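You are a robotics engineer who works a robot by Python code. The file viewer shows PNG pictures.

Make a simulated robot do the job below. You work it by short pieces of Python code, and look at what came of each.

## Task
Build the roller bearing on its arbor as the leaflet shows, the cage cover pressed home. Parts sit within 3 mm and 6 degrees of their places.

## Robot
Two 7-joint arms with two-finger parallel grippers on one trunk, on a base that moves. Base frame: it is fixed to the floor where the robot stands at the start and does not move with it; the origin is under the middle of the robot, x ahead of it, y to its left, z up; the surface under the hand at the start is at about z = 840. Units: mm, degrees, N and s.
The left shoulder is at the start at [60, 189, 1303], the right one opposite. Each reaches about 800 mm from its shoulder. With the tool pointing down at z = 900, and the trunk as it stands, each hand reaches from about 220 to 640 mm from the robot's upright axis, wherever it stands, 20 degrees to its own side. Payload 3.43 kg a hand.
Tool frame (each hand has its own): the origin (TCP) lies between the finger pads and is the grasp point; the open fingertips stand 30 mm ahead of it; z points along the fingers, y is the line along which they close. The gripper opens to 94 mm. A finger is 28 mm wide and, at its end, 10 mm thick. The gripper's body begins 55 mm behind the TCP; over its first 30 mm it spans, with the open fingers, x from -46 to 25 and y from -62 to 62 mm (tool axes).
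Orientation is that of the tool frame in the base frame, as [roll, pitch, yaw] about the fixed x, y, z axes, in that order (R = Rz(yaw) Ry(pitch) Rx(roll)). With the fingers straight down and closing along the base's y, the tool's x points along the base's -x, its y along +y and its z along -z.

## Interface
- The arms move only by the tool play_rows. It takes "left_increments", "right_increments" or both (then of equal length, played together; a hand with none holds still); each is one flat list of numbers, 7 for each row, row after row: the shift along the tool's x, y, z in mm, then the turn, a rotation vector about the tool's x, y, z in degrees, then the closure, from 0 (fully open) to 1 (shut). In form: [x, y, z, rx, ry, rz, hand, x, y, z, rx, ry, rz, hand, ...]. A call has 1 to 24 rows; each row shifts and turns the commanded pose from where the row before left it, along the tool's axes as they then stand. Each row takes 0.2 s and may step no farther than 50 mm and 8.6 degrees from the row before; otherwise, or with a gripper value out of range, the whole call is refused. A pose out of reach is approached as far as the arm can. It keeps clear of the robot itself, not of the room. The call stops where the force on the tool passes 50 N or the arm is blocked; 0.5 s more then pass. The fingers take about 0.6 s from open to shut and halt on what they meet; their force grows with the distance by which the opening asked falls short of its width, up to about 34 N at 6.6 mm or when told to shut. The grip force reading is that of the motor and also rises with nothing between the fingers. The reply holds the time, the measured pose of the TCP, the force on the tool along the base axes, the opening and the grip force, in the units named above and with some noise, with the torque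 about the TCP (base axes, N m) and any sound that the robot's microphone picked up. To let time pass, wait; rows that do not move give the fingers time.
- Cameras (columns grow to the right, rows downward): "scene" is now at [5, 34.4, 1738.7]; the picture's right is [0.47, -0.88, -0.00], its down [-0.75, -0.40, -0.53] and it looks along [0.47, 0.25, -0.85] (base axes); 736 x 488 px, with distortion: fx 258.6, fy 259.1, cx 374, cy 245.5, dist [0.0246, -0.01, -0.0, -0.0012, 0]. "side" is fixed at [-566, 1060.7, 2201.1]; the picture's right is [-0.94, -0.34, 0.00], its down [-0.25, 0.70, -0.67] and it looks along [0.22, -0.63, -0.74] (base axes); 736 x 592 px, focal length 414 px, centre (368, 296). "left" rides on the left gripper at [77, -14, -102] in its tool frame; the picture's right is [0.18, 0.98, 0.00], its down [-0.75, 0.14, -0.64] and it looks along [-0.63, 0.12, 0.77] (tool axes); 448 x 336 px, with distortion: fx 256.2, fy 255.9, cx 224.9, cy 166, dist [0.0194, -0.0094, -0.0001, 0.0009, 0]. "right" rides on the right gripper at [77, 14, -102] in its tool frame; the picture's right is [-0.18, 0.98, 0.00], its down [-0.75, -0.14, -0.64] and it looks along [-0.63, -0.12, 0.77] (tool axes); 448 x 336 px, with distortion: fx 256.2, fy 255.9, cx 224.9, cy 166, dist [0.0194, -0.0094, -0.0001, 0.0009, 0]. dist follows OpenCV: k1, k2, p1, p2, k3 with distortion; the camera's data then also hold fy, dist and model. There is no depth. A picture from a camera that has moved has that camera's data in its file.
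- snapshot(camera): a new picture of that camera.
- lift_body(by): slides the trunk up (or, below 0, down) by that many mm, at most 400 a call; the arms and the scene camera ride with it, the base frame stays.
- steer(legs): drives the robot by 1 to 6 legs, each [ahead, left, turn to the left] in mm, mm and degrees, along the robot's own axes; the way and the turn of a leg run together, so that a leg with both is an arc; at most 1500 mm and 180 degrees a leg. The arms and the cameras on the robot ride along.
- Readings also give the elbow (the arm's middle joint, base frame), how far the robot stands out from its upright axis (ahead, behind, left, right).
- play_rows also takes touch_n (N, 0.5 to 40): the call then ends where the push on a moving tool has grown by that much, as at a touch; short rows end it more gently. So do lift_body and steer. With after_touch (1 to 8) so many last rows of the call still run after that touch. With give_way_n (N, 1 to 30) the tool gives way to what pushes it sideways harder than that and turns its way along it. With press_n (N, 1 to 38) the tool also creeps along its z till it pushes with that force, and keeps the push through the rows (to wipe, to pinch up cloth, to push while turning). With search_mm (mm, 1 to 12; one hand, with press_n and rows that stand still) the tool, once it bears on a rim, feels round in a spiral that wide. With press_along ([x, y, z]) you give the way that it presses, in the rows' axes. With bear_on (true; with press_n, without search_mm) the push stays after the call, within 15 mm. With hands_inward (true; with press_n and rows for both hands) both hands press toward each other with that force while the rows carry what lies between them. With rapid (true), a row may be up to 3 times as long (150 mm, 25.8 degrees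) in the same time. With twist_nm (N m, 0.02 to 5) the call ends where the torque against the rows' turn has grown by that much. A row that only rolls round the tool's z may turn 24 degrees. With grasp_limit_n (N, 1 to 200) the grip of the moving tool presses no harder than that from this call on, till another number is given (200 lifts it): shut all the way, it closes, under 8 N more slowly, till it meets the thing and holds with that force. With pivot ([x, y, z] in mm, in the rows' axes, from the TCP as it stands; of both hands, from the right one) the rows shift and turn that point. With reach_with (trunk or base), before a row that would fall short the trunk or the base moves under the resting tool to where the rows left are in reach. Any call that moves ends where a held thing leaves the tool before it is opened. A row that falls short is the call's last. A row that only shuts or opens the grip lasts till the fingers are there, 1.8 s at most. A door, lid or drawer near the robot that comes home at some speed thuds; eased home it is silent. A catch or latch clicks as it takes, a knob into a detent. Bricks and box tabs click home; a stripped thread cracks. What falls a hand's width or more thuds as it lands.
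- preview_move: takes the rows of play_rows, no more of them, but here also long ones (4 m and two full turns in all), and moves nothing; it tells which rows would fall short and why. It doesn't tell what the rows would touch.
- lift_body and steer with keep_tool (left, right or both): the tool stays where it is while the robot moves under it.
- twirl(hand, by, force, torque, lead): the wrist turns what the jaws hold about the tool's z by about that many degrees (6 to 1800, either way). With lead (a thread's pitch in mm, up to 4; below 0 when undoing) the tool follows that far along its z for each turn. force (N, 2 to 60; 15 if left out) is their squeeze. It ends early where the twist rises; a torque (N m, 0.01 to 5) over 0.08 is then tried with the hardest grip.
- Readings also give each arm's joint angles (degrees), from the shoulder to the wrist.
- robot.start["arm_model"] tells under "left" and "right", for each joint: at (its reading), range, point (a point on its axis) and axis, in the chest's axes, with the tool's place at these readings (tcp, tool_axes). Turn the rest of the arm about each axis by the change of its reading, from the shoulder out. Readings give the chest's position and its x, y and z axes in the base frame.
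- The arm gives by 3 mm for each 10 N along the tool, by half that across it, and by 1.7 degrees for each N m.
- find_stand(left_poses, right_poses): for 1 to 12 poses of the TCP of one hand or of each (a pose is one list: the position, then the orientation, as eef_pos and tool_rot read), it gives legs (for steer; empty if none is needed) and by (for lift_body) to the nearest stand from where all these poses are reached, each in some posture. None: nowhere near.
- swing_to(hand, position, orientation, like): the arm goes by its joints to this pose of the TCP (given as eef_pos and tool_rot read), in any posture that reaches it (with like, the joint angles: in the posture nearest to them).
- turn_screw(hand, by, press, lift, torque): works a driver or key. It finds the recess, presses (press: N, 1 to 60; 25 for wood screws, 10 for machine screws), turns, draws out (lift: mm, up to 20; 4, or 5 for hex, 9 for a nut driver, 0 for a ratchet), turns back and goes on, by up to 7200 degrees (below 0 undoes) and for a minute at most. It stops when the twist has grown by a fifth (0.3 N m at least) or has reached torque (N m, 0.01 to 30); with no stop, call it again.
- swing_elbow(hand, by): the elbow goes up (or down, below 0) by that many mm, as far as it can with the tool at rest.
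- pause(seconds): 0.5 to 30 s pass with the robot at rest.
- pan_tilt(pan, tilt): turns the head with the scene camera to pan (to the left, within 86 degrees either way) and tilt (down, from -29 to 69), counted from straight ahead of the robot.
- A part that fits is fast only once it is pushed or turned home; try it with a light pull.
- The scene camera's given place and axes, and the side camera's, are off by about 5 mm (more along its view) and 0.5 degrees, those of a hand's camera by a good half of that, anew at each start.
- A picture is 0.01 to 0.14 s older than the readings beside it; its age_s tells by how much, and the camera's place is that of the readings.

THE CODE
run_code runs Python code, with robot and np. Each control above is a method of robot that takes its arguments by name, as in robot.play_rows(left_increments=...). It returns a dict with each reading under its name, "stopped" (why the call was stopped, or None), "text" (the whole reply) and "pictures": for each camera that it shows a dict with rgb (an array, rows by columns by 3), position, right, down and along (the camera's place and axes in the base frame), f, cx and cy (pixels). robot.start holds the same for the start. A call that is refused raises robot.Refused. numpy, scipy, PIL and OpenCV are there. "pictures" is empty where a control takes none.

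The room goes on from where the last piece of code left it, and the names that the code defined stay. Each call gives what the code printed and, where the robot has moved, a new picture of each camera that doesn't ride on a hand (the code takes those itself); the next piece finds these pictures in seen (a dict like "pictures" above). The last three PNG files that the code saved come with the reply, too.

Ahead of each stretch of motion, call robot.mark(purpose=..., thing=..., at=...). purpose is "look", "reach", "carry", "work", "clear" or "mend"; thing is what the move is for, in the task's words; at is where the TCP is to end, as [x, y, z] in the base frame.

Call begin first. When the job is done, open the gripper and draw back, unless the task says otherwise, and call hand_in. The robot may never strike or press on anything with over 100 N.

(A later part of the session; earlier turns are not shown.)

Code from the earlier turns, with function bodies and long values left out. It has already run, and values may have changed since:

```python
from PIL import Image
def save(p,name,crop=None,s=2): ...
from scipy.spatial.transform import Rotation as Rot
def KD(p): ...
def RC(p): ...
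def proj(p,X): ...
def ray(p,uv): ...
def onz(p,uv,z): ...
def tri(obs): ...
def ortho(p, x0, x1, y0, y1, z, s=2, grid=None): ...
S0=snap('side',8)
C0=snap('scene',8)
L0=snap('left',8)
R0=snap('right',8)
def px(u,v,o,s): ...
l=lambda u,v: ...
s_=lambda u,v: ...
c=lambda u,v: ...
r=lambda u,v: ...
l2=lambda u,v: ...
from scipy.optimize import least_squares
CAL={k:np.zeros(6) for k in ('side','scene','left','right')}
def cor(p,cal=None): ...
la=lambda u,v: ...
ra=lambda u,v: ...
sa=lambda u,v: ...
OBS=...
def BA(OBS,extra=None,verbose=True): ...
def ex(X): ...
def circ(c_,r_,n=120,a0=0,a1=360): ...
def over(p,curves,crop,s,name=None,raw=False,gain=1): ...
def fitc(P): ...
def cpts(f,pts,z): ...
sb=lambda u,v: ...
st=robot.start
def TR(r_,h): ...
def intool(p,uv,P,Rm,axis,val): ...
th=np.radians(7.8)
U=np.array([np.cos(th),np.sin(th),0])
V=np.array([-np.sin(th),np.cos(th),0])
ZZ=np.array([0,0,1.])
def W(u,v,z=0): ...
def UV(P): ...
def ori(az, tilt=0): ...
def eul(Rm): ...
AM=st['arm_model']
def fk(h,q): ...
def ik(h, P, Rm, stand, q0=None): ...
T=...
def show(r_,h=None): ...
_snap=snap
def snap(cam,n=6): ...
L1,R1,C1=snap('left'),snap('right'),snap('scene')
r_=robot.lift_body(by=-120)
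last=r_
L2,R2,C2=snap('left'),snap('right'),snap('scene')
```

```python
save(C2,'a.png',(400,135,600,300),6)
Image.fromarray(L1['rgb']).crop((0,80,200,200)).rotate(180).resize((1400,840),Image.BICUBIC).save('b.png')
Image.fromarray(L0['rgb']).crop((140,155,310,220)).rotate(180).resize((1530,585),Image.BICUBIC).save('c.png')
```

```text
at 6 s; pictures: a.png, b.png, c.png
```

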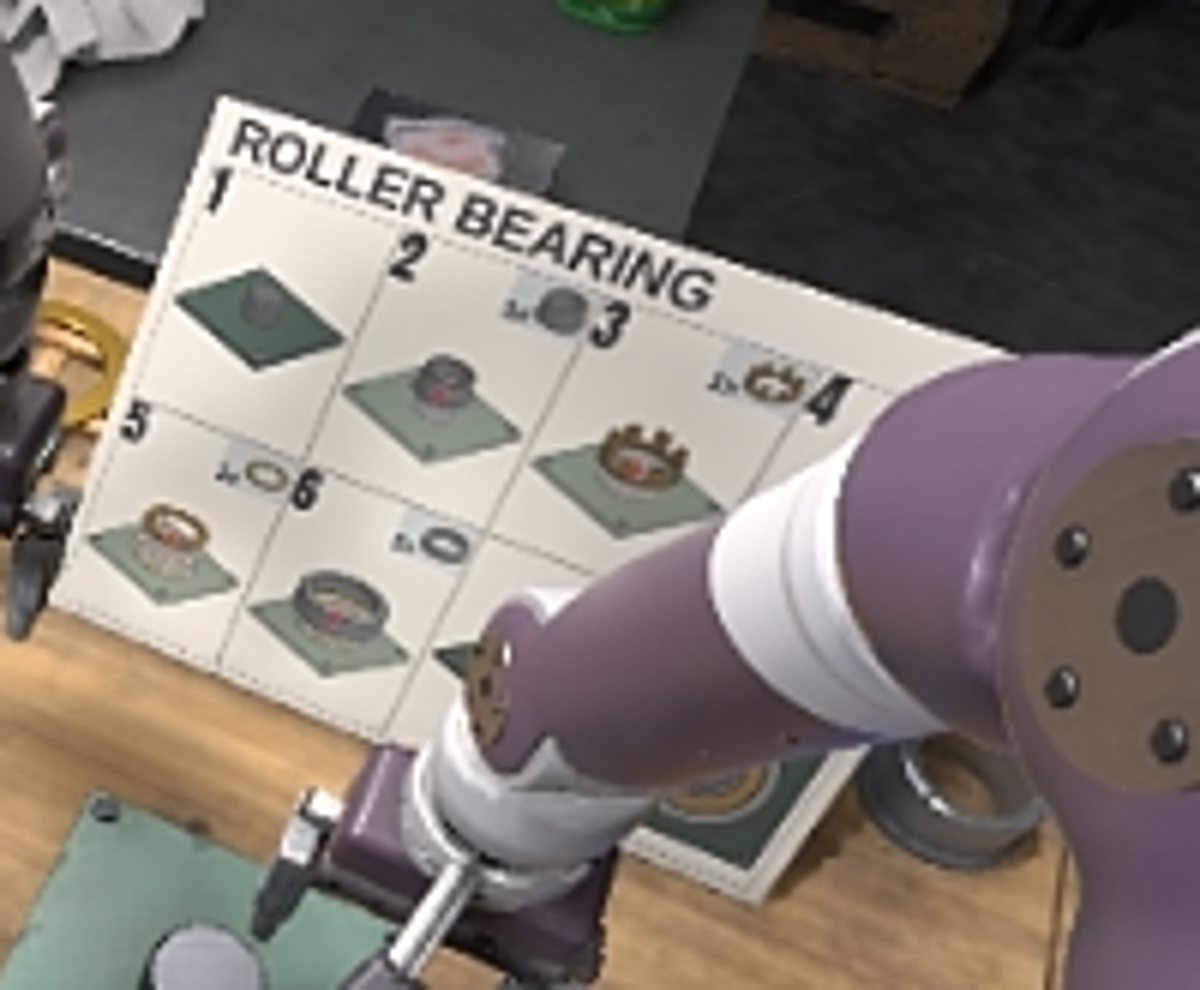

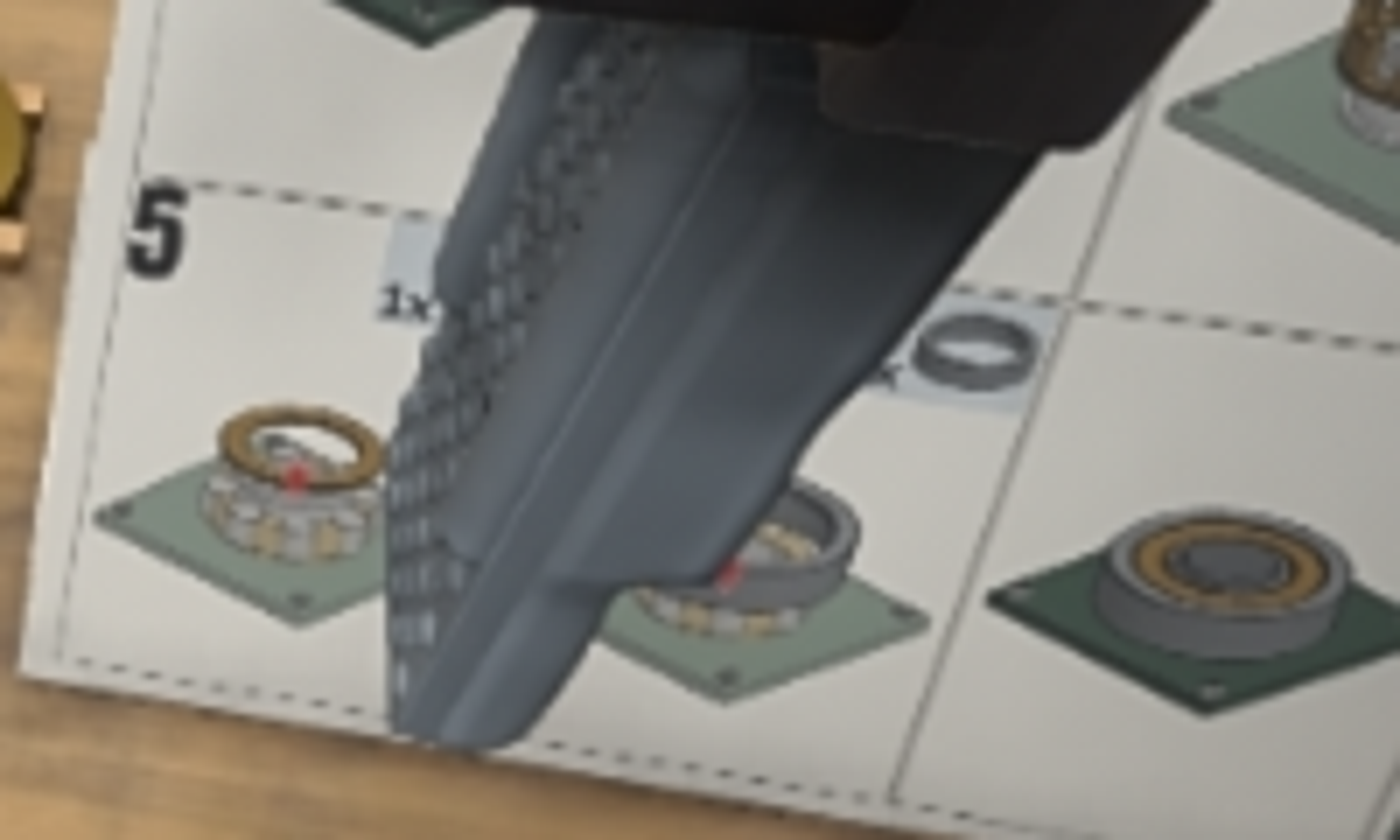

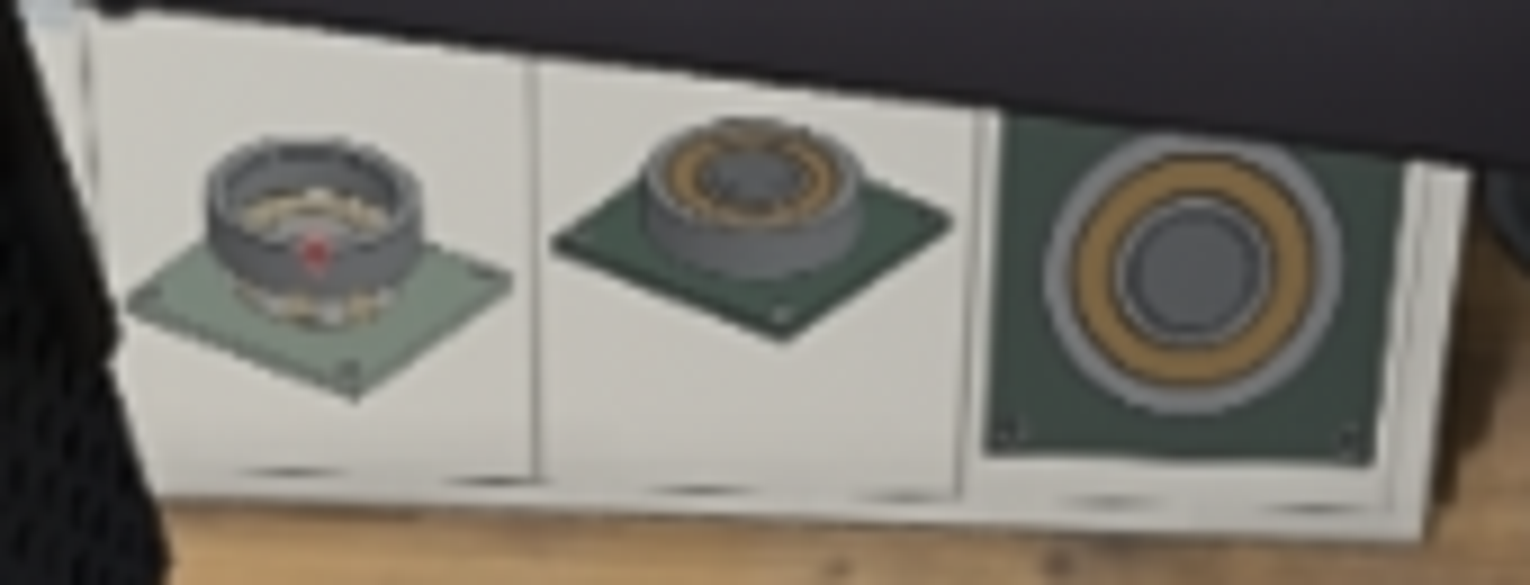

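```python
def zoom(p,cx,cy,w=24,s=14,gain=1.5):
    return over(p,[],(cx-w,cy-w,cx+w,cy+w),s,gain=gain)
def tile(ims,n): 
    while len(ims)%n: ims=ims+[ims[0]*0]
    return np.vstack([np.hstack(ims[i:i+n]) for i in range(0,len(ims),n)])
save(tile([zoom(L2,138,112,32,10),zoom(L1,305,145,32,10),zoom(R2,142,140,32,10),zoom(R1,318,112,32,10)],2),'a.png',s=1)
save(tile([zoom(L2,x,y,14,10,2) for x,y in [(89,220),(160,227),(316,244),(374,251)]]+[zoom(R2,x,y,14,10,2) for x,y in [(73,253),(135,247),(301,227),(377,219)]],4),'b.png',s=1)
```

```text
at 6 s; pictures: a.png, b.png
```

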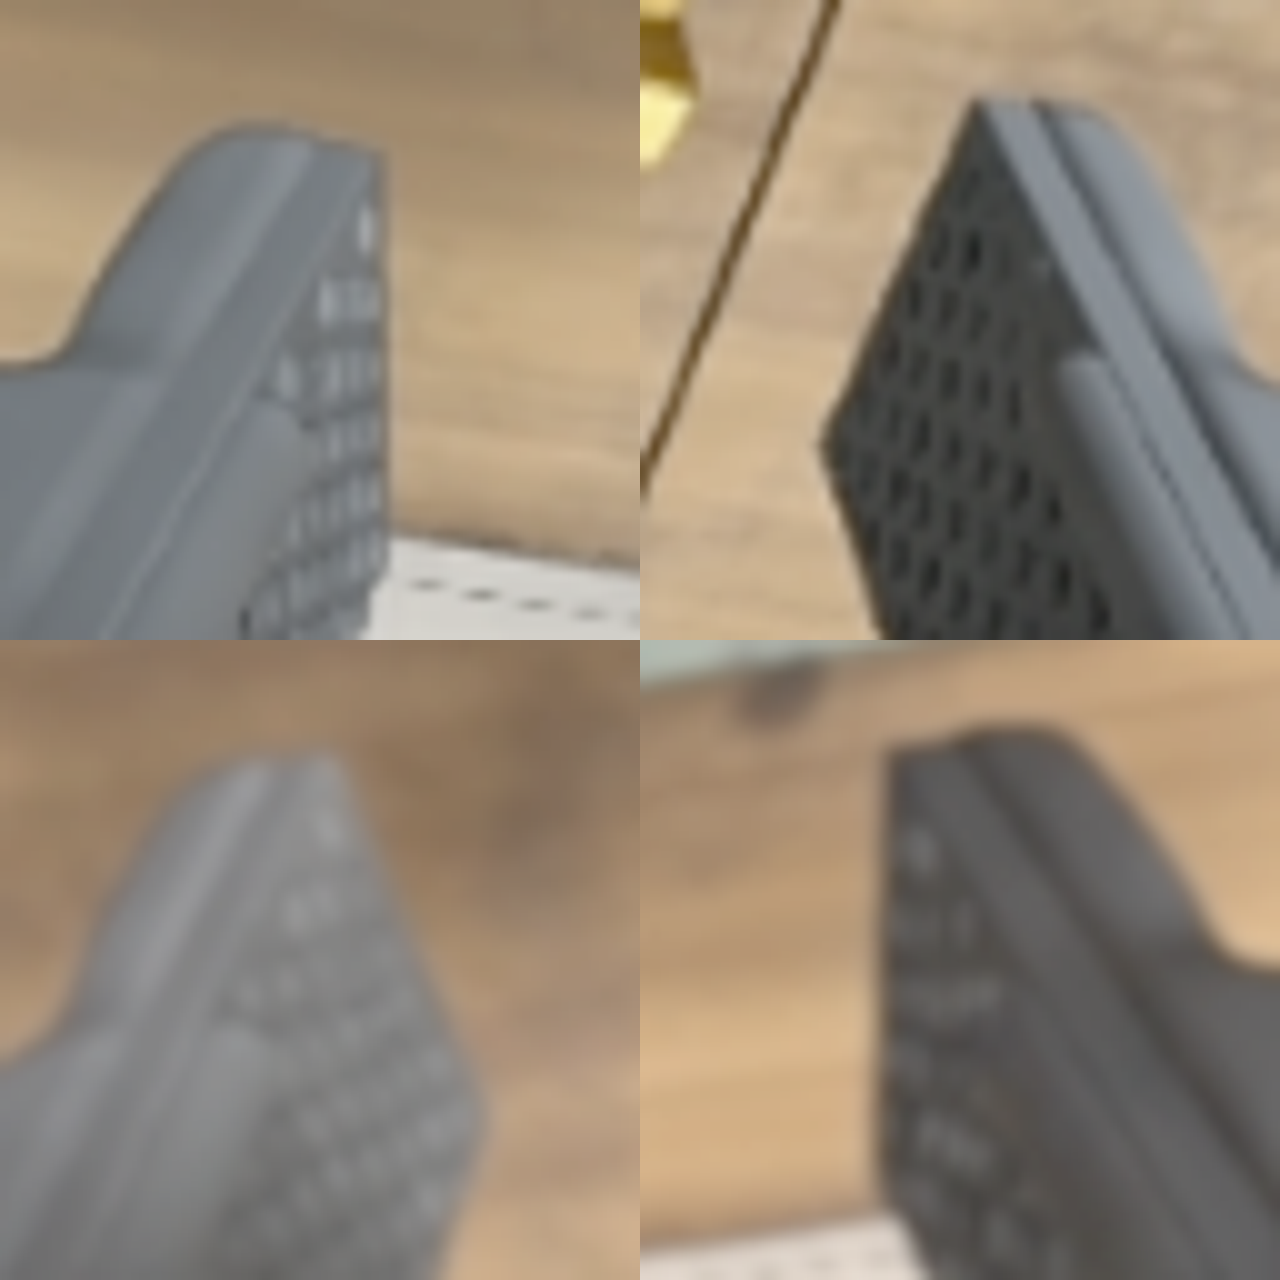

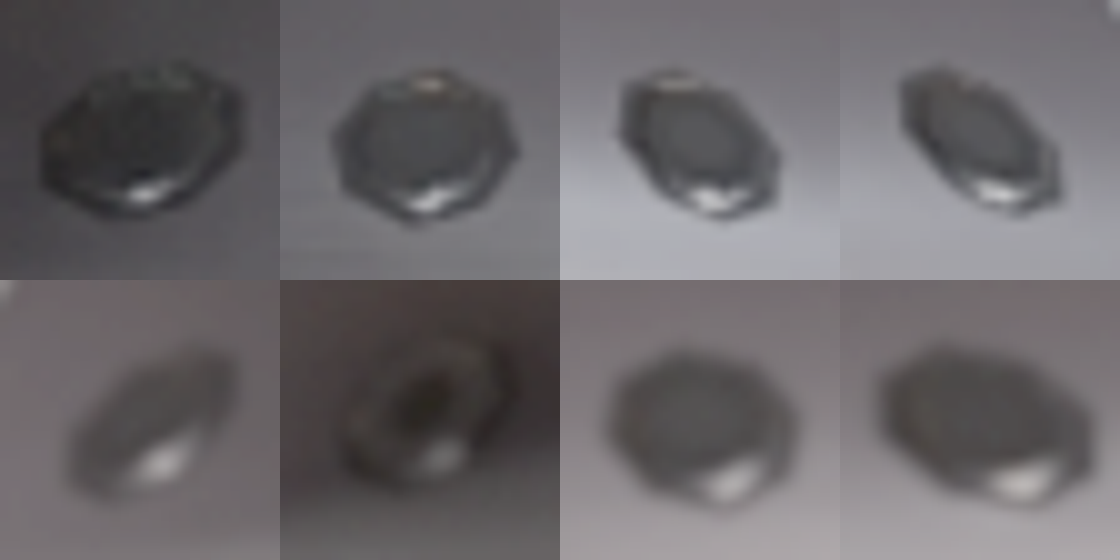

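```python
F=lambda p:(lambda u,v:(p,px(u,v,(0,0),2.5)))
l1,l2_,r1,r2=F(L1),F(L2),F(R1),F(R2)
l1z=lambda u,v:(L1,px(u,v,(180,65),8)); l2z=lambda u,v:(L2,px(u,v,(185,95),9)); c2=lambda u,v:(C2,px(u,v,(400,135),6))
for p in (L0,R0,C0): p['stand0']=True
OBS['fl']+=[l1(357,49),l2_(292,107),r1(847,168),r2(948,272),c2(104,809)]
OBS['fr']+=[r1(552,220),r2(550,333)]
for n,q in dict(r0=(82,71),r2=(31,128),r1=(133,152),r4=(205,211),r3=(114,235),r5=(196,298),r6=(271,330),r7=(221,349),k2=(95,313),k3=(120,422)).items(): OBS[n].append(r1(*q))
for n,q in dict(r4=(80,327),r5=(84,427),r7=(125,484),k3=(19,547)).items(): OBS[n].append(r2(*q))
OBS['kA']=[l1(758,153),l2_(814,231)]; OBS['kB']=[l1z(669,336),l2z(799,440),l(935,810)]; OBS['kC']=[l1z(175,709),l2z(116,894),sb(622,193)]
OBS['kD']=[l1(285,68),l2_(202,131),r1(750,212),l(385,625)]
OBS['lfl']=[l1z(139,310),l2z(62,413),r1(969,319),c2(48,604),sb(962,193)]
OBS['lf']+=[c2(759,905)]
OBS['wash']=[l1(912,119),l2_(1016,190)]
OBS['pA']=[l1z(475,195),l2z(530,298)]; OBS['pB']=[l1z(666,195),l2z(810,298)]; OBS['pC']=[l1z(451,580),l2z(494,774)]; OBS['pD']=[l1z(619,582),l2z(730,780)]
PL,RL=TR(last,'left'); PR,RR=TR(last,'right')
TIPS=[(L2,PL,RL,(1,-1),px(385,150,(106,80),10)),(L2,PL,RL,(-1,-1),px(390,574,(106,80),10)),(L2,PL,RL,(1,1),px(975-640,95,(273,113),10)),(L2,PL,RL,(-1,1),px(817-640,445,(273,113),10)),
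      (R2,PR,RR,(1,-1),px(338,748-640,(110,108),10)),(R2,PR,RR,(-1,-1),px(492,1112-640,(110,108),10)),(R2,PR,RR,(1,1),px(886-640,748-640,(286,80),10)),(R2,PR,RR,(-1,1),px(875-640,1178-640,(286,80),10))]
SCR=[(L2,PL,RL,-1,0,px(142,141,(75,206),10)),(L2,PL,RL,-1,1,px(426-280,147,(146,213),10)),(L2,PL,RL,1,1,px(699-560,145,(302,230),10)),(L2,PL,RL,1,0,px(981-840,140,(360,237),10)),
     (R2,PR,RR,-1,0,px(153,423-280,(59,239),10)),(R2,PR,RR,-1,1,px(429-280,417-280,(121,233),10)),(R2,PR,RR,1,1,px(704-560,428-280,(287,213),10)),(R2,PR,RR,1,0,px(989-840,425-280,(363,205),10))]
def sh0(q,d):
    Rz=Rot.from_euler('z',d[2],degrees=True).as_matrix(); q=dict(q); q['position']=Rz@q['position']+[d[0],d[1],0]
    for k in('right','down','along'): q[k]=Rz@q[k]
    return q
def BA2(OBS,groups,tipw=0.6,v=True):
    names=list(OBS); cams=list(CAL)
    X0=np.array([tri([(cor(p),uv) for p,uv in OBS[n]])[0] for n in names])
    sg={'side':[4,4,6,.4,.4,.4],'scene':[4,4,6,.4,.4,.4],'left':[2,2,3,.3,.3,.3],'right':[2,2,3,.3,.3,.3]}
    def f(x,rep=False):
        cal={k:x[6*i:6*i+6] for i,k in enumerate(cams)}; d=x[24:27]; a,zt,wy,sx,sz,y0,y1=x[27:34]; X=dict(zip(names,x[34:].reshape(-1,3))); r_=[]; cache={}
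        def C(p):
            if id(p) not in cache:
                q=cor(p,cal); cache[id(p)]=sh0(q,d) if p.get('stand0') else q
            return cache[id(p)]
        for n in names:
            e=[proj(C(p),X[n])-uv for p,uv in OBS[n]]; r_+=list(np.ravel(e)/0.35)
            if rep: print(n,UV(X[n]),np.linalg.norm(e,axis=1).round(1))
        e=[proj(C(p),P+Rm@[s[0]*a,s[1]*wy,zt])-uv for p,P,Rm,s,uv in TIPS]+[proj(C(p),P+Rm@[sx,s*(y0,y1)[k],sz])-uv for p,P,Rm,s,k,uv in SCR]
        r_+=list(np.ravel(e)/tipw)
        if rep: print(np.round(e,1).tolist()); print('d',d.round(2),x[27:34].round(2)); [print(k,cal[k].round(2)) for k in cams]
        for k in cams: r_+=list(cal[k]/sg[k])
        r_+=list(d/[2,2,.3])+[(zt-30)/.7,(wy-47)/1.5]
        for g in groups:
            z=np.array([X[n][2] for n in g]); r_+=list((z-z.mean())/0.2)
        return np.array(r_)
    x0=np.r_[np.concatenate([CAL[k] for k in cams]),0,0,0,13,30,47,25,-60,38,20,X0.ravel()]
    o=least_squares(f,x0,loss='soft_l1',f_scale=2)
    if v: f(o.x,True)
    return {k:o.x[6*i:6*i+6] for i,k in enumerate(cams)},dict(zip(names,o.x[34:].reshape(-1,3))),o.x[24:34]
GR=[['nr','nl','fr','fl'],['r%d'%i for i in range(8)],['k1','k2','k3','kA','kB','kC','kD'],['pA','pB','pC','pD']]
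cal,X,aux=BA2(OBS,GR); CAL.update(cal)
for p,P,Rm in((L2,PL,RL),(R2,PR,RR)): print(((cor(p)['position']-P)@Rm).round(2))
```

```text
nr [402.5 168.4 860.8] [0.2 0.4 0.2]
nl [402.2 331.8 860.8] [0.  0.1]
fr [564.9 168.5 860.8] [0.4 0.1 0.2 0.5 0.2 0.3]
fl [565.9 331.5 860.7] [0.1 0.2 0.2 0.7 0.8 0.5 0.3 0.6]
arb [483.1 250.1 899.8] [0.1 0.1 0.4]
r0 [447.8 -38.  872.4] [0.2 0.2 0.2 0.4 0.3]
r1 [485.9 -36.  872.4] [0.1 0.1 0.2 0.3 0.2]
r2 [466.4 -79.7 872.3] [0.3 0.2 0.4 0.1]
r3 [524.8 -73.7 872.3] [0.4 0.3 0.3 0.1 0.3]
r4 [521.  -17.5 872.4] [0.2 0.3 0.2 0.9 0.8]
r5 [569.9 -51.5 872.4] [0.4 0.1 0.1 0.7 0.4]
r6 [598.9 -17.3 872.3] [0.5 0.5 0.1 0.3]
r7 [606.7 -55.5 872.4] [0.2 0.1 0.2 0.5 0.4]
k1 [ 509.5 -196.   843.1] [0.4 0.4 0.4]
k2 [ 581.3 -144.5  843.1] [0.3 0.4 0.6 0.5]
k3 [ 670.2 -185.6  843.2] [0.4 0.7 0.4 0.1 1. ]
ir [790.1 -71.6 887.4] [0.3 0.3]
lf [689.1   3.5 844.7] [0.2 0.4 0.1 0.2]
kA [583.2 584.6 843.2] [1.1 0.8]
kB [672.6 543.  843.1] [0.6 0.8 0.3]
kC [799.5 444.6 843.1] [0.5 0.5 0.3]
kD [589.3 284.3 843.1] [1.2 0.9 0.6 0.7]
lfl [685.1 423.  849.3] [1.  0.5 0.2 1.3 0.5]
wash [542.4 661.3 860.1] [0.2 0.2]
pA [632.3 485.9 881. ] [0.5 0.3]
pB [625.4 524.  881. ] [0.8 0.5]
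pC [722.1 500.8 881. ] [0.7 0.5]
pD [716.2 539.2 881. ] [0.7 0.5]
[[0.2, 0.4], [0.3, -0.8], [0.2, -0.3], [0.1, 0.3], [-1.1, 0.5], [-0.1, 1.0], [-0.5, -0.2], [-0.7, -0.4], [0.2, 0.7], [0.2, 0.3], [0.0, -0.3], [-0.3, -0.6], [-0.2, 0.0], [-0.1, -0.4], [0.2, 0.1], [0.4, 0.1]]
d [-0.37 -0.49  0.13] [ 14.3   30.36  49.39  22.91 -65.33  42.2   23.16]
side [ 0.73  0.65  5.22 -0.38  0.31 -0.07]
scene [ 2.07  0.36 -1.7  -0.02  0.27  0.  ]
left [ 0.27 -0.48 -8.64  0.1   0.39  0.34]
right [-0.86  1.28 -5.54  0.11  0.15 -0.05]
[  84.58  -16.65 -109.82]
[  81.49   13.49 -106.85]
at 6 s; pictures: none, as the robot has not moved
```

```python
GW={'left':94.,'right':94.}
def cur(h): return TR(last,h)
def plan(h,wps,vmax=38,acc=12,blend=35,n=None,start=None,w0=None):
    P0,R0_=start if start is not None else cur(h)
    pts=[np.r_[P0,0,0,0,GW[h] if w0 is None else w0]]
    for wp in wps:
        rv=np.degrees(Rot.from_matrix(wp[1]@R0_.T).as_rotvec()) if wp[1] is not None else pts[-1][3:6]
        pts.append(np.r_[wp[0],rv,wp[2] if len(wp)>2 and wp[2] is not None else pts[-1][6]])
    pts=np.array(pts); dist=lambda a,b:max(np.linalg.norm(a[:3]-b[:3]),5.2*np.linalg.norm(a[3:6]-b[3:6]),0.3*abs(a[6]-b[6]),1e-6)
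    D=[pts[0]]
    for i in range(1,len(pts)):
        if i<len(pts)-1:
            da,db=dist(pts[i-1],pts[i]),dist(pts[i],pts[i+1]); a=pts[i]+(pts[i-1]-pts[i])*min(blend/da,.5); b=pts[i]+(pts[i+1]-pts[i])*min(blend/db,.5)
            for t in np.linspace(0,1,12): D.append((1-t)**2*a+2*t*(1-t)*pts[i]+t*t*b)
        else: D.append(pts[i])
    D=np.array(D); s=np.r_[0,np.cumsum([dist(D[i],D[i+1]) for i in range(len(D)-1)])]
    prof=lambda m:np.array([min(vmax,acc*(i+1),acc*(m-i)*0.8) for i in range(m)],float)
    if n is None:
        n=1
        while prof(n).sum()<s[-1]: n+=1
    v=prof(n); ss=np.cumsum(v)/v.sum()*s[-1]
    Q=np.stack([np.interp(ss,s,D[:,k]) for k in range(7)],1); rows=[]; Pp,Rp=P0,R0_; poses=[]
    for q in Q:
        Rn=Rot.from_rotvec(np.radians(q[3:6])).as_matrix()@R0_
        rows.append(list(Rp.T@(q[:3]-Pp))+list(np.degrees(Rot.from_matrix(Rp.T@Rn).as_rotvec()))+[float(np.clip(1-q[6]/94,0,1))]); Pp,Rp=q[:3],Rn; poses.append((Pp,Rp,q[6]))
    return rows,poses
flat=lambda rows:[float(x) for r_ in rows for x in r_]
def play(h,rows,quiet=False,**kw):
    global last
    r_=robot.play_rows(**{h+'_increments':flat(rows)},**kw); last=r_; GW[h]=94*(1-rows[-1][6])
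    if not quiet: show(r_,h)
    return r_
def go(h,wps,vmax=38,acc=12,blend=35,n=None,quiet=False,**kw):
    rows,_=plan(h,wps,vmax,acc,blend,n); return play(h,rows,quiet,**kw)
def prev(h,wps,**k):
    rows,poses=plan(h,wps,**k); print(len(rows),'rows',robot.preview_move(**{h+'_increments':flat(rows)})['text']); return poses
def still(h,n=1,w=None): return [[0,0,0,0,0,0,float(np.clip(1-(GW[h] if w is None else w)/94,0,1))]]*n
ps=prev('right',[(W(590,-50,990),ori(3,10)),(W(730,-76,960),ori(7.8,18))])
ps=prev('right',[(W(590,-50,990),ori(3,10)),(W(730,-76,960),ori(7.8,18)),(W(790,-76,950),ori(7.8,18)),(W(790,-76,885),ori(7.8,18))])
ps=prev('right',[(W(590,-50,990),ori(3,10)),(W(730,-76,960),ori(7.8,12)),(W(790,-76,950),ori(7.8,12)),(W(790,-76,885),ori(7.8,12))])
print(tri([(cor(S0),px(475,133,(30,200),5)),(cor(C0),c(838,187)[1])])[0]@np.array([U,V,ZZ]).T)
```

```text
13 rows every row is in reach
16 rows every row is in reach
16 rows every row is in reach
[ 837.66918598    2.52753207 1103.52126462]
at 6 s; pictures: scene, side
```

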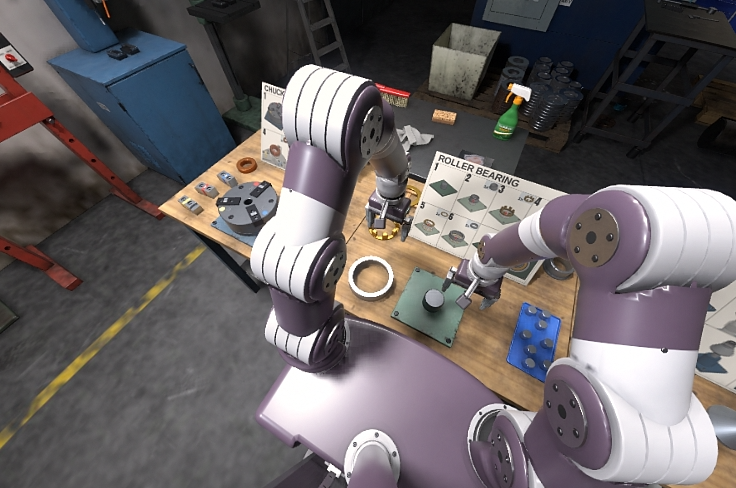

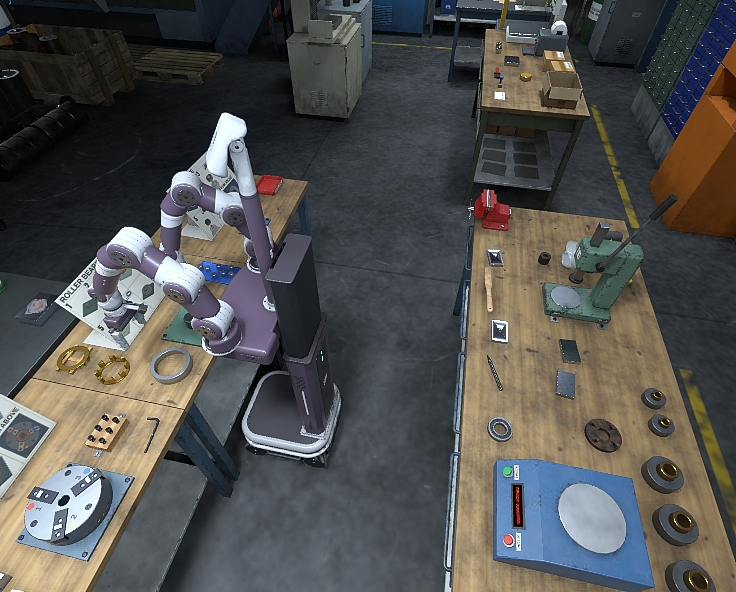

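```python
robot.mark(purpose='reach',thing='inner ring',at=list(W(790,-74,885)))
r_=go('right',[(W(570,-45,985),ori(7.8,8)),(W(725,-75,955),ori(7.8,14))],blend=70)
R3=snap('right'); C3=snap('scene'); P3=cur('right')
save(R3,'a.png',s=2.5); save(C3,'b.png',(380,130,640,400),4.5)
```

```text
stopped: None | t 9.8
right uvz [723.1 -77.3 955.8] xyz [726.9, 21.6, 955.8] [180.0, 13.9, -172.3] F [0.5, -0.4, -0.2] T [-0.02, -0.04, -0.02] w 94.0 g 0.1 [16.4, 47.6, 13.3, 78.2, 8.4, 27.6, -23.2]
["right joints allow a turn about the tool's z of: [190.0, -150.0]", 'robot x, y, heading: [117.1, 264.4, 8.2]']
at 10 s; pictures: scene, side, a.png, b.png
```

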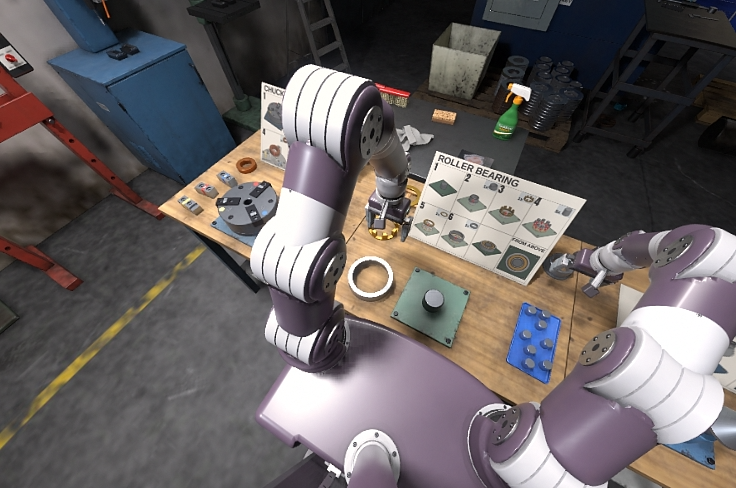

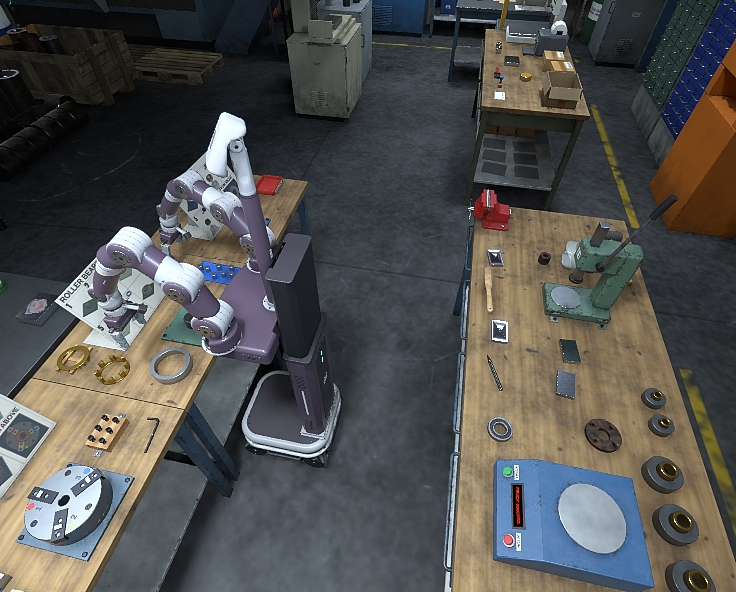

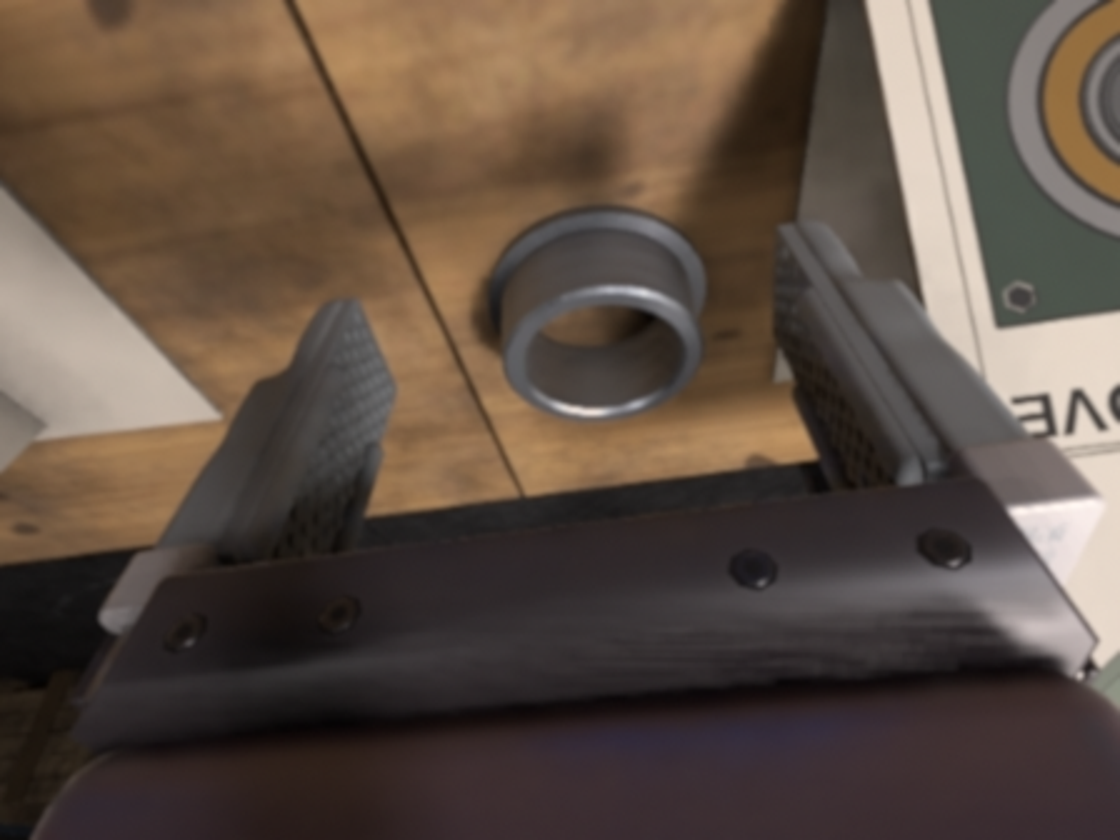

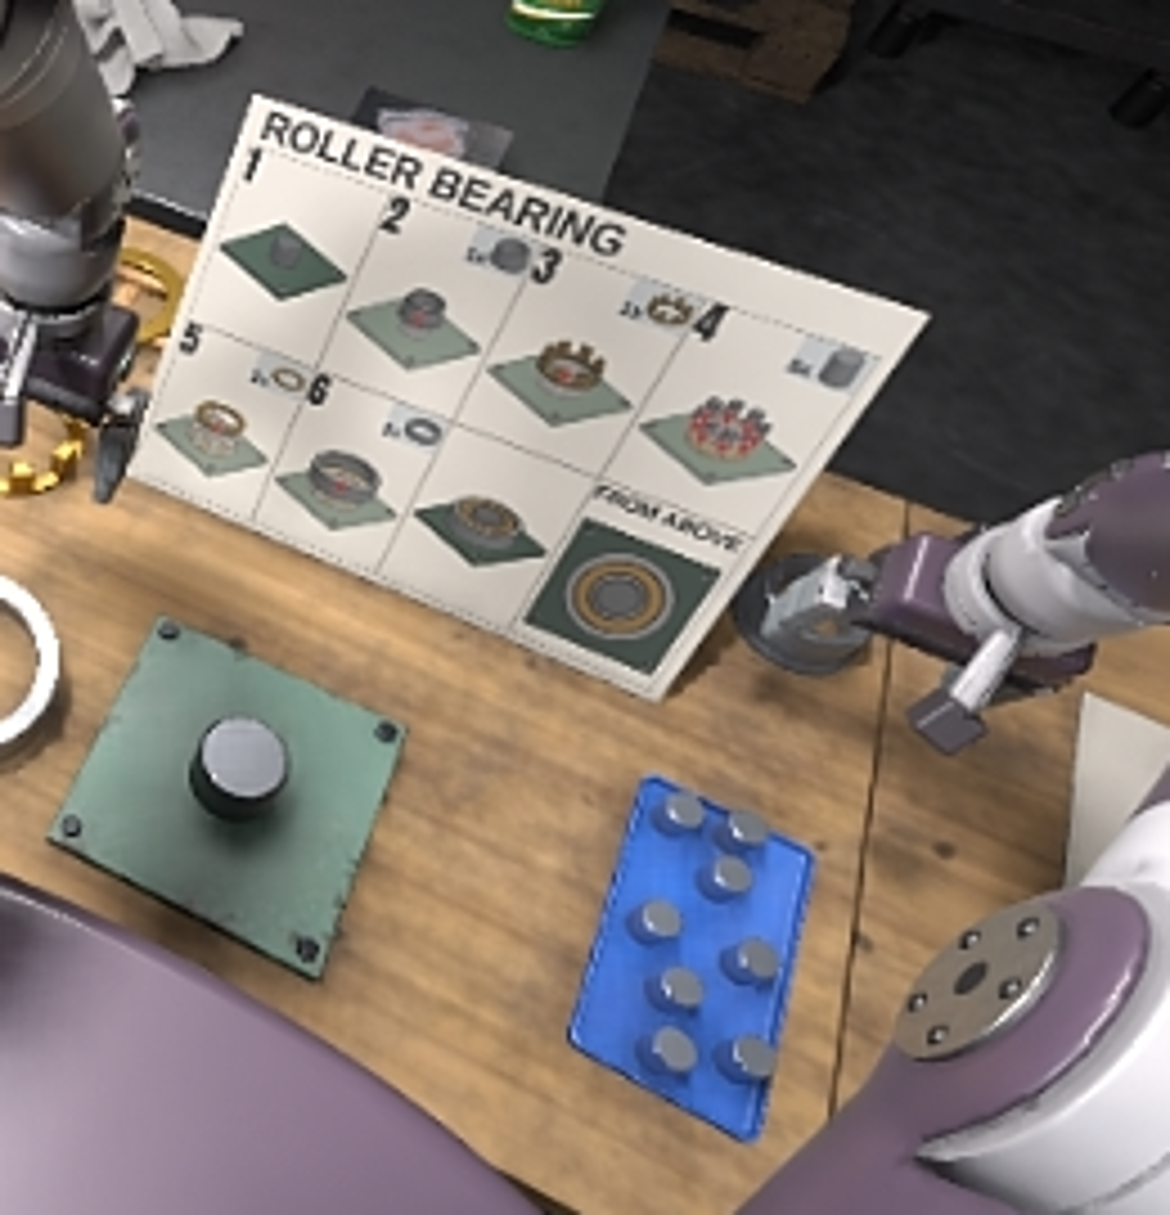

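```python
c3=lambda u,v:(C3,px(u,v,(380,130),4.5)); r3=F(R3)
for n,q in dict(fl=(168,629),fr=(386,732),nl=(71,826),nr=(307,948),arb=(243,755),r6=(684,812),r7=(747,831),r5=(731,876),r4=(660,918),r3=(757,959),r1=(682,987),r0=(676,1053),r2=(754,1059),k3=(943,850),k2=(863,942),lf=(659,702),kD=(238,645)).items(): OBS[n].append(c3(*q))
OBS['k3'].append(r3(110,8))
OBS['ltr']=[c3(932,316),c(838,187),(S0,px(475,133,(30,200),5))]
OBS['ltl']=[c3(251,93),(S0,px(122,510,(30,200),5))]
OBS['ir'].append(r3(602,352))
OBS['lfl']=[o for o in OBS['lfl']]
OBS['cone']=[r3(224,416),l2(0,0)][:1]+[r1(140,551),la(200,915)]
del OBS['cone']
cal,X,aux=BA2(OBS,GR); CAL.update(cal)
for p,P,Rm in((L2,PL,RL),(R2,PR,RR)): print(((cor(p)['position']-P)@Rm).round(2))
save(over(R3,[],(185,70,295,180),10,gain=1.4),'a.png',s=1)
```

```text
nr [402.1 168.1 862.5] [0.3 0.4 0.1 0.2]
nl [401.7 331.6 862.5] [0.  0.  0.1]
fr [564.6 168.3 862.5] [0.5 0.  0.2 0.3 0.2 0.2 0.2]
fl [565.2 331.6 862.5] [0.3 0.2 0.3 0.8 0.6 0.5 0.1 0.5 0.5]
arb [483.1 250.1 901. ] [0.2 0.1 0.4 0.6]
r0 [447.3 -38.6 874.3] [0.1 0.3 0.2 0.3 0.4 0.8]
r1 [485.5 -36.4 874.3] [0.1 0.1 0.2 0.3 0.2 0.1]
r2 [466.  -80.2 874.3] [0.4 0.2 0.4 0.1 0.5]
r3 [524.5 -74.1 874.2] [0.3 0.3 0.4 0.1 0.3 0.2]
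r4 [520.6 -17.7 874.4] [0.2 0.2 0.2 0.8 1.  0.4]
r5 [569.6 -51.9 874.3] [0.5 0.1 0.1 0.7 0.5 0.2]
r6 [598.6 -17.7 874.2] [0.4 0.5 0.1 0.4 0.1]
r7 [606.3 -56.  874.3] [0.1 0.1 0.2 0.5 0.5 0.5]
k1 [ 509.5 -196.9  844.6] [0.3 0.4 0.4]
k2 [ 581.5 -145.4  844.6] [0.4 0.3 0.6 0.3 0.3]
k3 [ 671.5 -187.   844.7] [0.6 0.7 0.2 0.4 1.6 0.6 0.3]
ir [790.3 -72.6 887.5] [0.6 0.1 0.1]
lf [689.    2.8 846.8] [0.3 0.4 0.2 0.2 0.3]
kA [582.4 584.9 844.6] [1.1 0.7]
kB [672.1 543.4 844.6] [0.7 0.7 0.2]
kC [799.5 444.9 844.6] [0.4 0.6 0.4]
kD [588.9 284.1 844.6] [1.1 0.8 0.5 0.8 0.3]
lfl [684.5 423.1 851.2] [0.9 0.5 0.2 1.3 0.6]
wash [541.2 661.5 861.9] [0.3 0.2]
pA [631.7 486.  882.6] [0.5 0.3]
pB [624.7 524.2 882.6] [0.8 0.5]
pC [721.8 501.2 882.5] [0.7 0.5]
pD [715.7 539.6 882.6] [0.7 0.5]
ltr [ 834.7    3.9 1108.3] [0.2 0.2 0.2]
ltl [ 833.   425.5 1109.1] [0.1 0.1]
[[0.1, 0.3], [0.3, -0.9], [0.1, -0.2], [-0.0, 0.4], [-1.0, 0.4], [0.0, 0.9], [-0.3, -0.2], [-0.6, -0.4], [0.2, 0.6], [0.2, 0.3], [0.0, -0.3], [-0.4, -0.5], [-0.2, -0.2], [-0.1, -0.6], [0.2, 0.2], [0.4, 0.4]]
d [-0.27 -0.53  0.08] [ 14.49  30.13  50.04  23.28 -66.74  42.83  23.5 ]
side [ 1.66  0.34  2.51 -0.35  0.31 -0.05]
scene [-0.32  1.66 -4.42  0.05  0.37 -0.17]
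left [  0.13  -0.25 -11.02   0.02   0.46   0.27]
right [-0.89  1.47 -7.86 -0.01  0.14 -0.11]
[  85.88  -17.04 -111.8 ]
[  82.82   13.71 -108.76]
at 10 s; pictures: a.png
```

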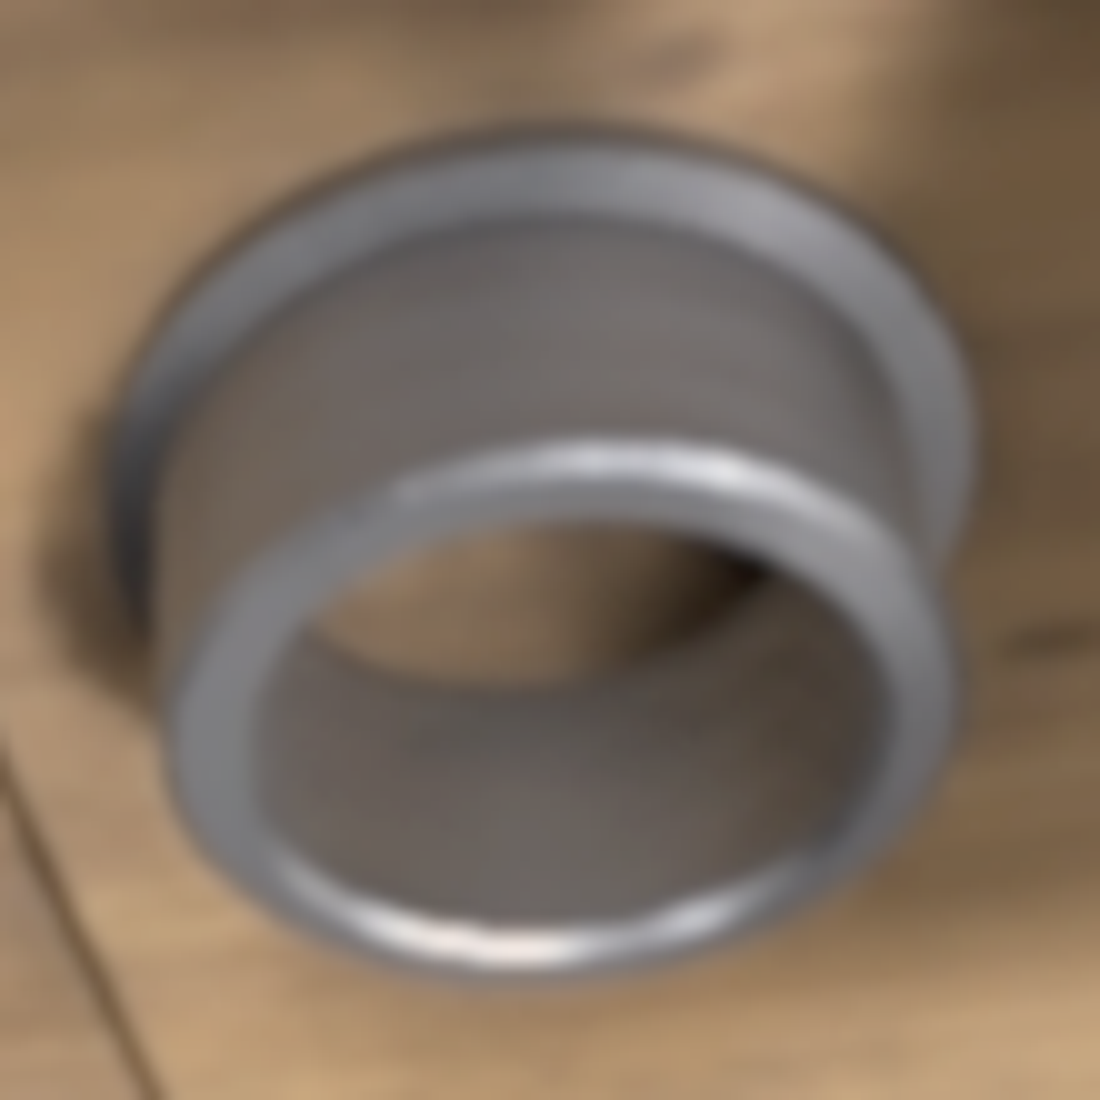

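```python
from scipy.sparse import lil_matrix
def BA3(OBS,groups,tipw=0.5,v=True,apri=(14,.08),extra=None):
    names=list(OBS); cams=list(CAL); pics=[]
    for n in names:
        for p,_ in OBS[n]:
            if not any(p is q for q in pics) and p['cam']!='side': pics.append(p)
    X0=np.array([tri([(cor(p),uv) for p,uv in OBS[n]])[0] for n in names]); npic=len(pics); o2=34+6*npic
    sg={'side':[4,4,6,.4,.4,.4],'scene':[4,4,6,.4,.4,.4],'left':[2,2,3,.3,.3,.3],'right':[2,2,3,.3,.3,.3]}
    allp=pics+[S0]; idx={id(p):[(i,uv) for i,n in enumerate(names) for q,uv in OBS[n] if q is p] for p in allp}
    def f(x,rep=False):
        cal={k:x[6*i:6*i+6] for i,k in enumerate(cams)}; d=x[24:27]; a,zt,wy,sx,sz,y0,y1=x[27:34]; pp=x[34:o2].reshape(-1,6); XX=x[o2:].reshape(-1,3); X=dict(zip(names,XX)); r_=[]
        for j,p in enumerate(allp):
            q=cor(p,{p['cam']:cal[p['cam']]+(pp[j] if j<npic else 0)}); q=sh0(q,d) if p.get('stand0') else q
            ii=[i for i,_ in idx[id(p)]]; e=proj(q,XX[ii])-np.array([uv for _,uv in idx[id(p)]]); r_+=list(e.ravel()/0.3)
            if rep: print(p['cam'],len(ii),'rms',np.sqrt((e**2).mean()).round(2),'max',names[ii[np.argmax(np.abs(e).max(1))]],np.abs(e).max().round(1),pp[j].round(2) if j<npic else '')
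        cc={}
        def C(p):
            if id(p) not in cc: cc[id(p)]=cor(p,cal)
            return cc[id(p)]
        e=[proj(C(t[0]),t[1]+t[2]@[t[3][0]*a,t[3][1]*(wy-(47-t[5]/2 if len(t)>5 else 0)),zt])-t[4] for t in TIPS]+[proj(C(p),P+Rm@[sx,s*(y0,y1)[k],sz])-uv for p,P,Rm,s,k,uv in SCR]
        r_+=list(np.ravel(e)/tipw)
        if rep:
            print(np.round(e,1).tolist()); print('d',d.round(2),x[27:34].round(2)); [print(k,cal[k].round(2)) for k in cams]
            print({n:UV(X[n]).tolist() for n in names})
        for k in cams: r_+=list(cal[k]/sg[k])
        r_+=list(d/[2,2,.3])+[(zt-30)/.4,(wy-48)/1.,(a-apri[0])/apri[1]]+list((pp/[.5,.5,.5,.08,.08,.08]).ravel())
        for g in groups:
            z=np.array([X[n][2] for n in g]); r_+=list((z-z.mean())/0.2)
        if extra: r_+=list(extra(X))
        return np.array(r_)
    x0=np.r_[np.concatenate([CAL[k] for k in cams]),0,0,0,14,30,48,23,-65,42,23,np.zeros(6*npic),X0.ravel()]
    o=least_squares(f,x0,loss='soft_l1',f_scale=2,max_nfev=25)
    if v: f(o.x,True)
    return {k:o.x[6*i:6*i+6] for i,k in enumerate(cams)},dict(zip(names,o.x[o2:].reshape(-1,3))),o.x[24:34]
cal,X,aux=BA3(OBS,GR); CAL.update(cal)
for p,P,Rm in((L2,PL,RL),(R2,PR,RR)): print(((cor(p)['position']-P)@Rm).round(2))
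r3z=lambda u,v:(R3,px(u,v,(185,70),10))
zt=X['k1'][2]
def cp(f,pts,z):
    c_,r_,e=cpts(f,pts,z); return UV(c_).tolist(),float(r_),float(e)
for dz in (36,40,44): print(dz,'top out',cp(r3z,[(168,750),(230,600),(400,480),(620,437),(850,505),(960,690),(900,840),(720,950),(520,982),(300,925)],zt+dz),'in',cp(r3z,[(255,750),(310,620),(440,540),(580,518),(780,575),(890,710),(830,835),(530,925),(330,880)],zt+dz))
for dz in (3,5): print(dz,'flange',cp(r3z,[(108,480),(180,325),(350,190),(570,143),(800,195),(940,320),(978,440),(950,560)],zt+dz),'root',cp(r3z,[(170,430),(320,280),(560,215),(780,265),(890,380)],zt+dz))
print('bore bottom',cp(r3z,[(310,630),(400,675),(520,690),(650,665),(760,605)],zt),'fl bottom',cp(r3z,[(200,280),(350,168),(560,122),(780,170)],zt))
```

```text
left 16 rms 0.21 max kD 0.6 [ 0.18  0.21 -0.79 -0.03  0.02  0.02]
scene 14 rms 0.24 max ir 0.7 [ 0.07 -0.07 -0.04  0.02  0.03  0.04]
scene 19 rms 0.26 max r0 0.6 [-0.04  0.06  0.09 -0.03  0.   -0.04]
right 11 rms 0.25 max r5 0.5 [-0.05  0.07  0.22 -0.01  0.   -0.02]
right 14 rms 0.23 max k3 0.5 [ 0.06  0.14 -0.23 -0.01 -0.05  0.01]
right 6 rms 0.18 max k3 0.3 [ 0.04  0.01  0.54 -0.01  0.07 -0.04]
left 11 rms 0.24 max kD 0.6 [ 0.38 -0.06  0.24 -0.    0.08 -0.05]
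left 11 rms 0.18 max kA 0.4 [-0.55 -0.04 -0.41  0.02 -0.09  0.02]
scene 3 rms 0.53 max lfl 0.7 [-0.01  0.01 -0.05  0.01 -0.02 -0.  ]
right 2 rms 0.1 max k3 0.2 [ 0.02 -0.26 -0.39  0.03 -0.02  0.04]
side 22 rms 0.2 max lfl 0.5 
[[0.1, 0.5], [0.2, -1.6], [-0.1, 0.2], [0.1, 0.1], [-0.2, 0.6], [0.3, 0.2], [0.0, 0.1], [-0.3, -1.1], [0.0, 0.1], [0.0, -0.0], [0.0, -0.0], [-0.2, -0.1], [-0.1, -0.2], [-0.1, -0.5], [0.0, 0.2], [0.1, 0.4]]
d [-0.37  0.05  0.07] [ 14.1   29.84  49.78  24.53 -67.61  41.65  22.86]
side [ 1.29  0.35  3.31 -0.32  0.31 -0.09]
scene [-0.13  1.22 -3.96  0.03  0.39 -0.2 ]
left [  0.72   0.02 -10.33   0.06   0.3    0.14]
right [-1.17  1.52 -7.42 -0.08  0.14 -0.09]
{'nr': [402.3, 167.9, 863.1], 'nl': [401.8, 331.2, 863.1], 'fr': [564.9, 168.1, 863.1], 'fl': [565.4, 330.9, 863.1], 'arb': [483.3, 250.1, 901.4], 'r0': [447.8, -38.9, 874.5], 'r1': [486.0, -36.7, 874.5], 'r2': [466.4, -80.5, 874.5], 'r3': [524.9, -74.5, 874.5], 'r4': [521.3, -17.8, 874.5], 'r5': [570.3, -51.9, 874.4], 'r6': [599.1, -18.1, 874.4], 'r7': [607.1, -56.0, 874.4], 'k1': [509.5, -196.8, 845.9], 'k2': [581.5, -145.2, 845.9], 'k3': [671.0, -186.3, 846.0], 'ir': [790.4, -72.9, 887.4], 'lf': [689.9, 2.5, 846.6], 'kA': [582.1, 582.8, 846.0], 'kB': [671.3, 541.8, 845.9], 'kC': [798.5, 444.1, 845.9], 'kD': [588.9, 283.5, 845.9], 'lfl': [685.0, 422.1, 851.2], 'wash': [541.9, 661.2, 859.6], 'pA': [631.9, 485.0, 882.6], 'pB': [624.8, 523.1, 882.6], 'pC': [721.7, 500.2, 882.6], 'pD': [715.5, 538.5, 882.6], 'ltr': [836.0, 3.6, 1107.7], 'ltl': [832.9, 425.5, 1108.9]}
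[  85.35  -16.34 -111.44]
[  82.56   13.37 -108.44]
36 top out ([802.2, -73.2], 37.55, 0.48) in ([802.2, -73.1], 29.48, 0.9)
40 top out ([797.6, -73.0], 36.6, 0.47) in ([797.6, -72.9], 28.74, 0.88)
44 top out ([793.0, -72.8], 35.66, 0.45) in ([793.0, -72.7], 28.0, 0.86)
3 flange ([803.9, -73.3], 44.11, 0.32) root ([805.8, -74.7], 38.98, 0.18)
5 flange ([802.0, -73.2], 43.65, 0.32) root ([803.9, -74.5], 38.58, 0.18)
bore bottom ([802.0, -73.4], 31.83, 0.09) fl bottom ([799.8, -73.3], 40.54, 0.03)
at 10 s; pictures: none, as the robot has not moved
```

```python
robot.mark(purpose='reach',thing='inner ring',at=list(W(801,-73,889)))
r_=go('right',[(W(775,-73,925),ori(7.8,14),90),(W(801,-73,889),ori(7.8,14),88)],vmax=25,acc=8)
R4=snap('right'); P4=cur('right')
save(R4,'a.png',s=2.5)
```

```text
stopped: None | t 11.5
right uvz [802.6 -71.  887.6] xyz [804.8, 38.6, 887.6] [-179.9, 13.9, -172.2] F [-0.1, 0.1, -0.1] T [0.0, -0.04, 0.02] w 88.0 g 0.0 [13.5, 73.9, 4.0, 49.6, 5.0, 38.8, -16.9]
["right joints allow a turn about the tool's z of: [190.0, -150.0]", 'robot x, y, heading: [117.1, 264.4, 8.2]']
at 12 s; pictures: scene, side, a.png
```

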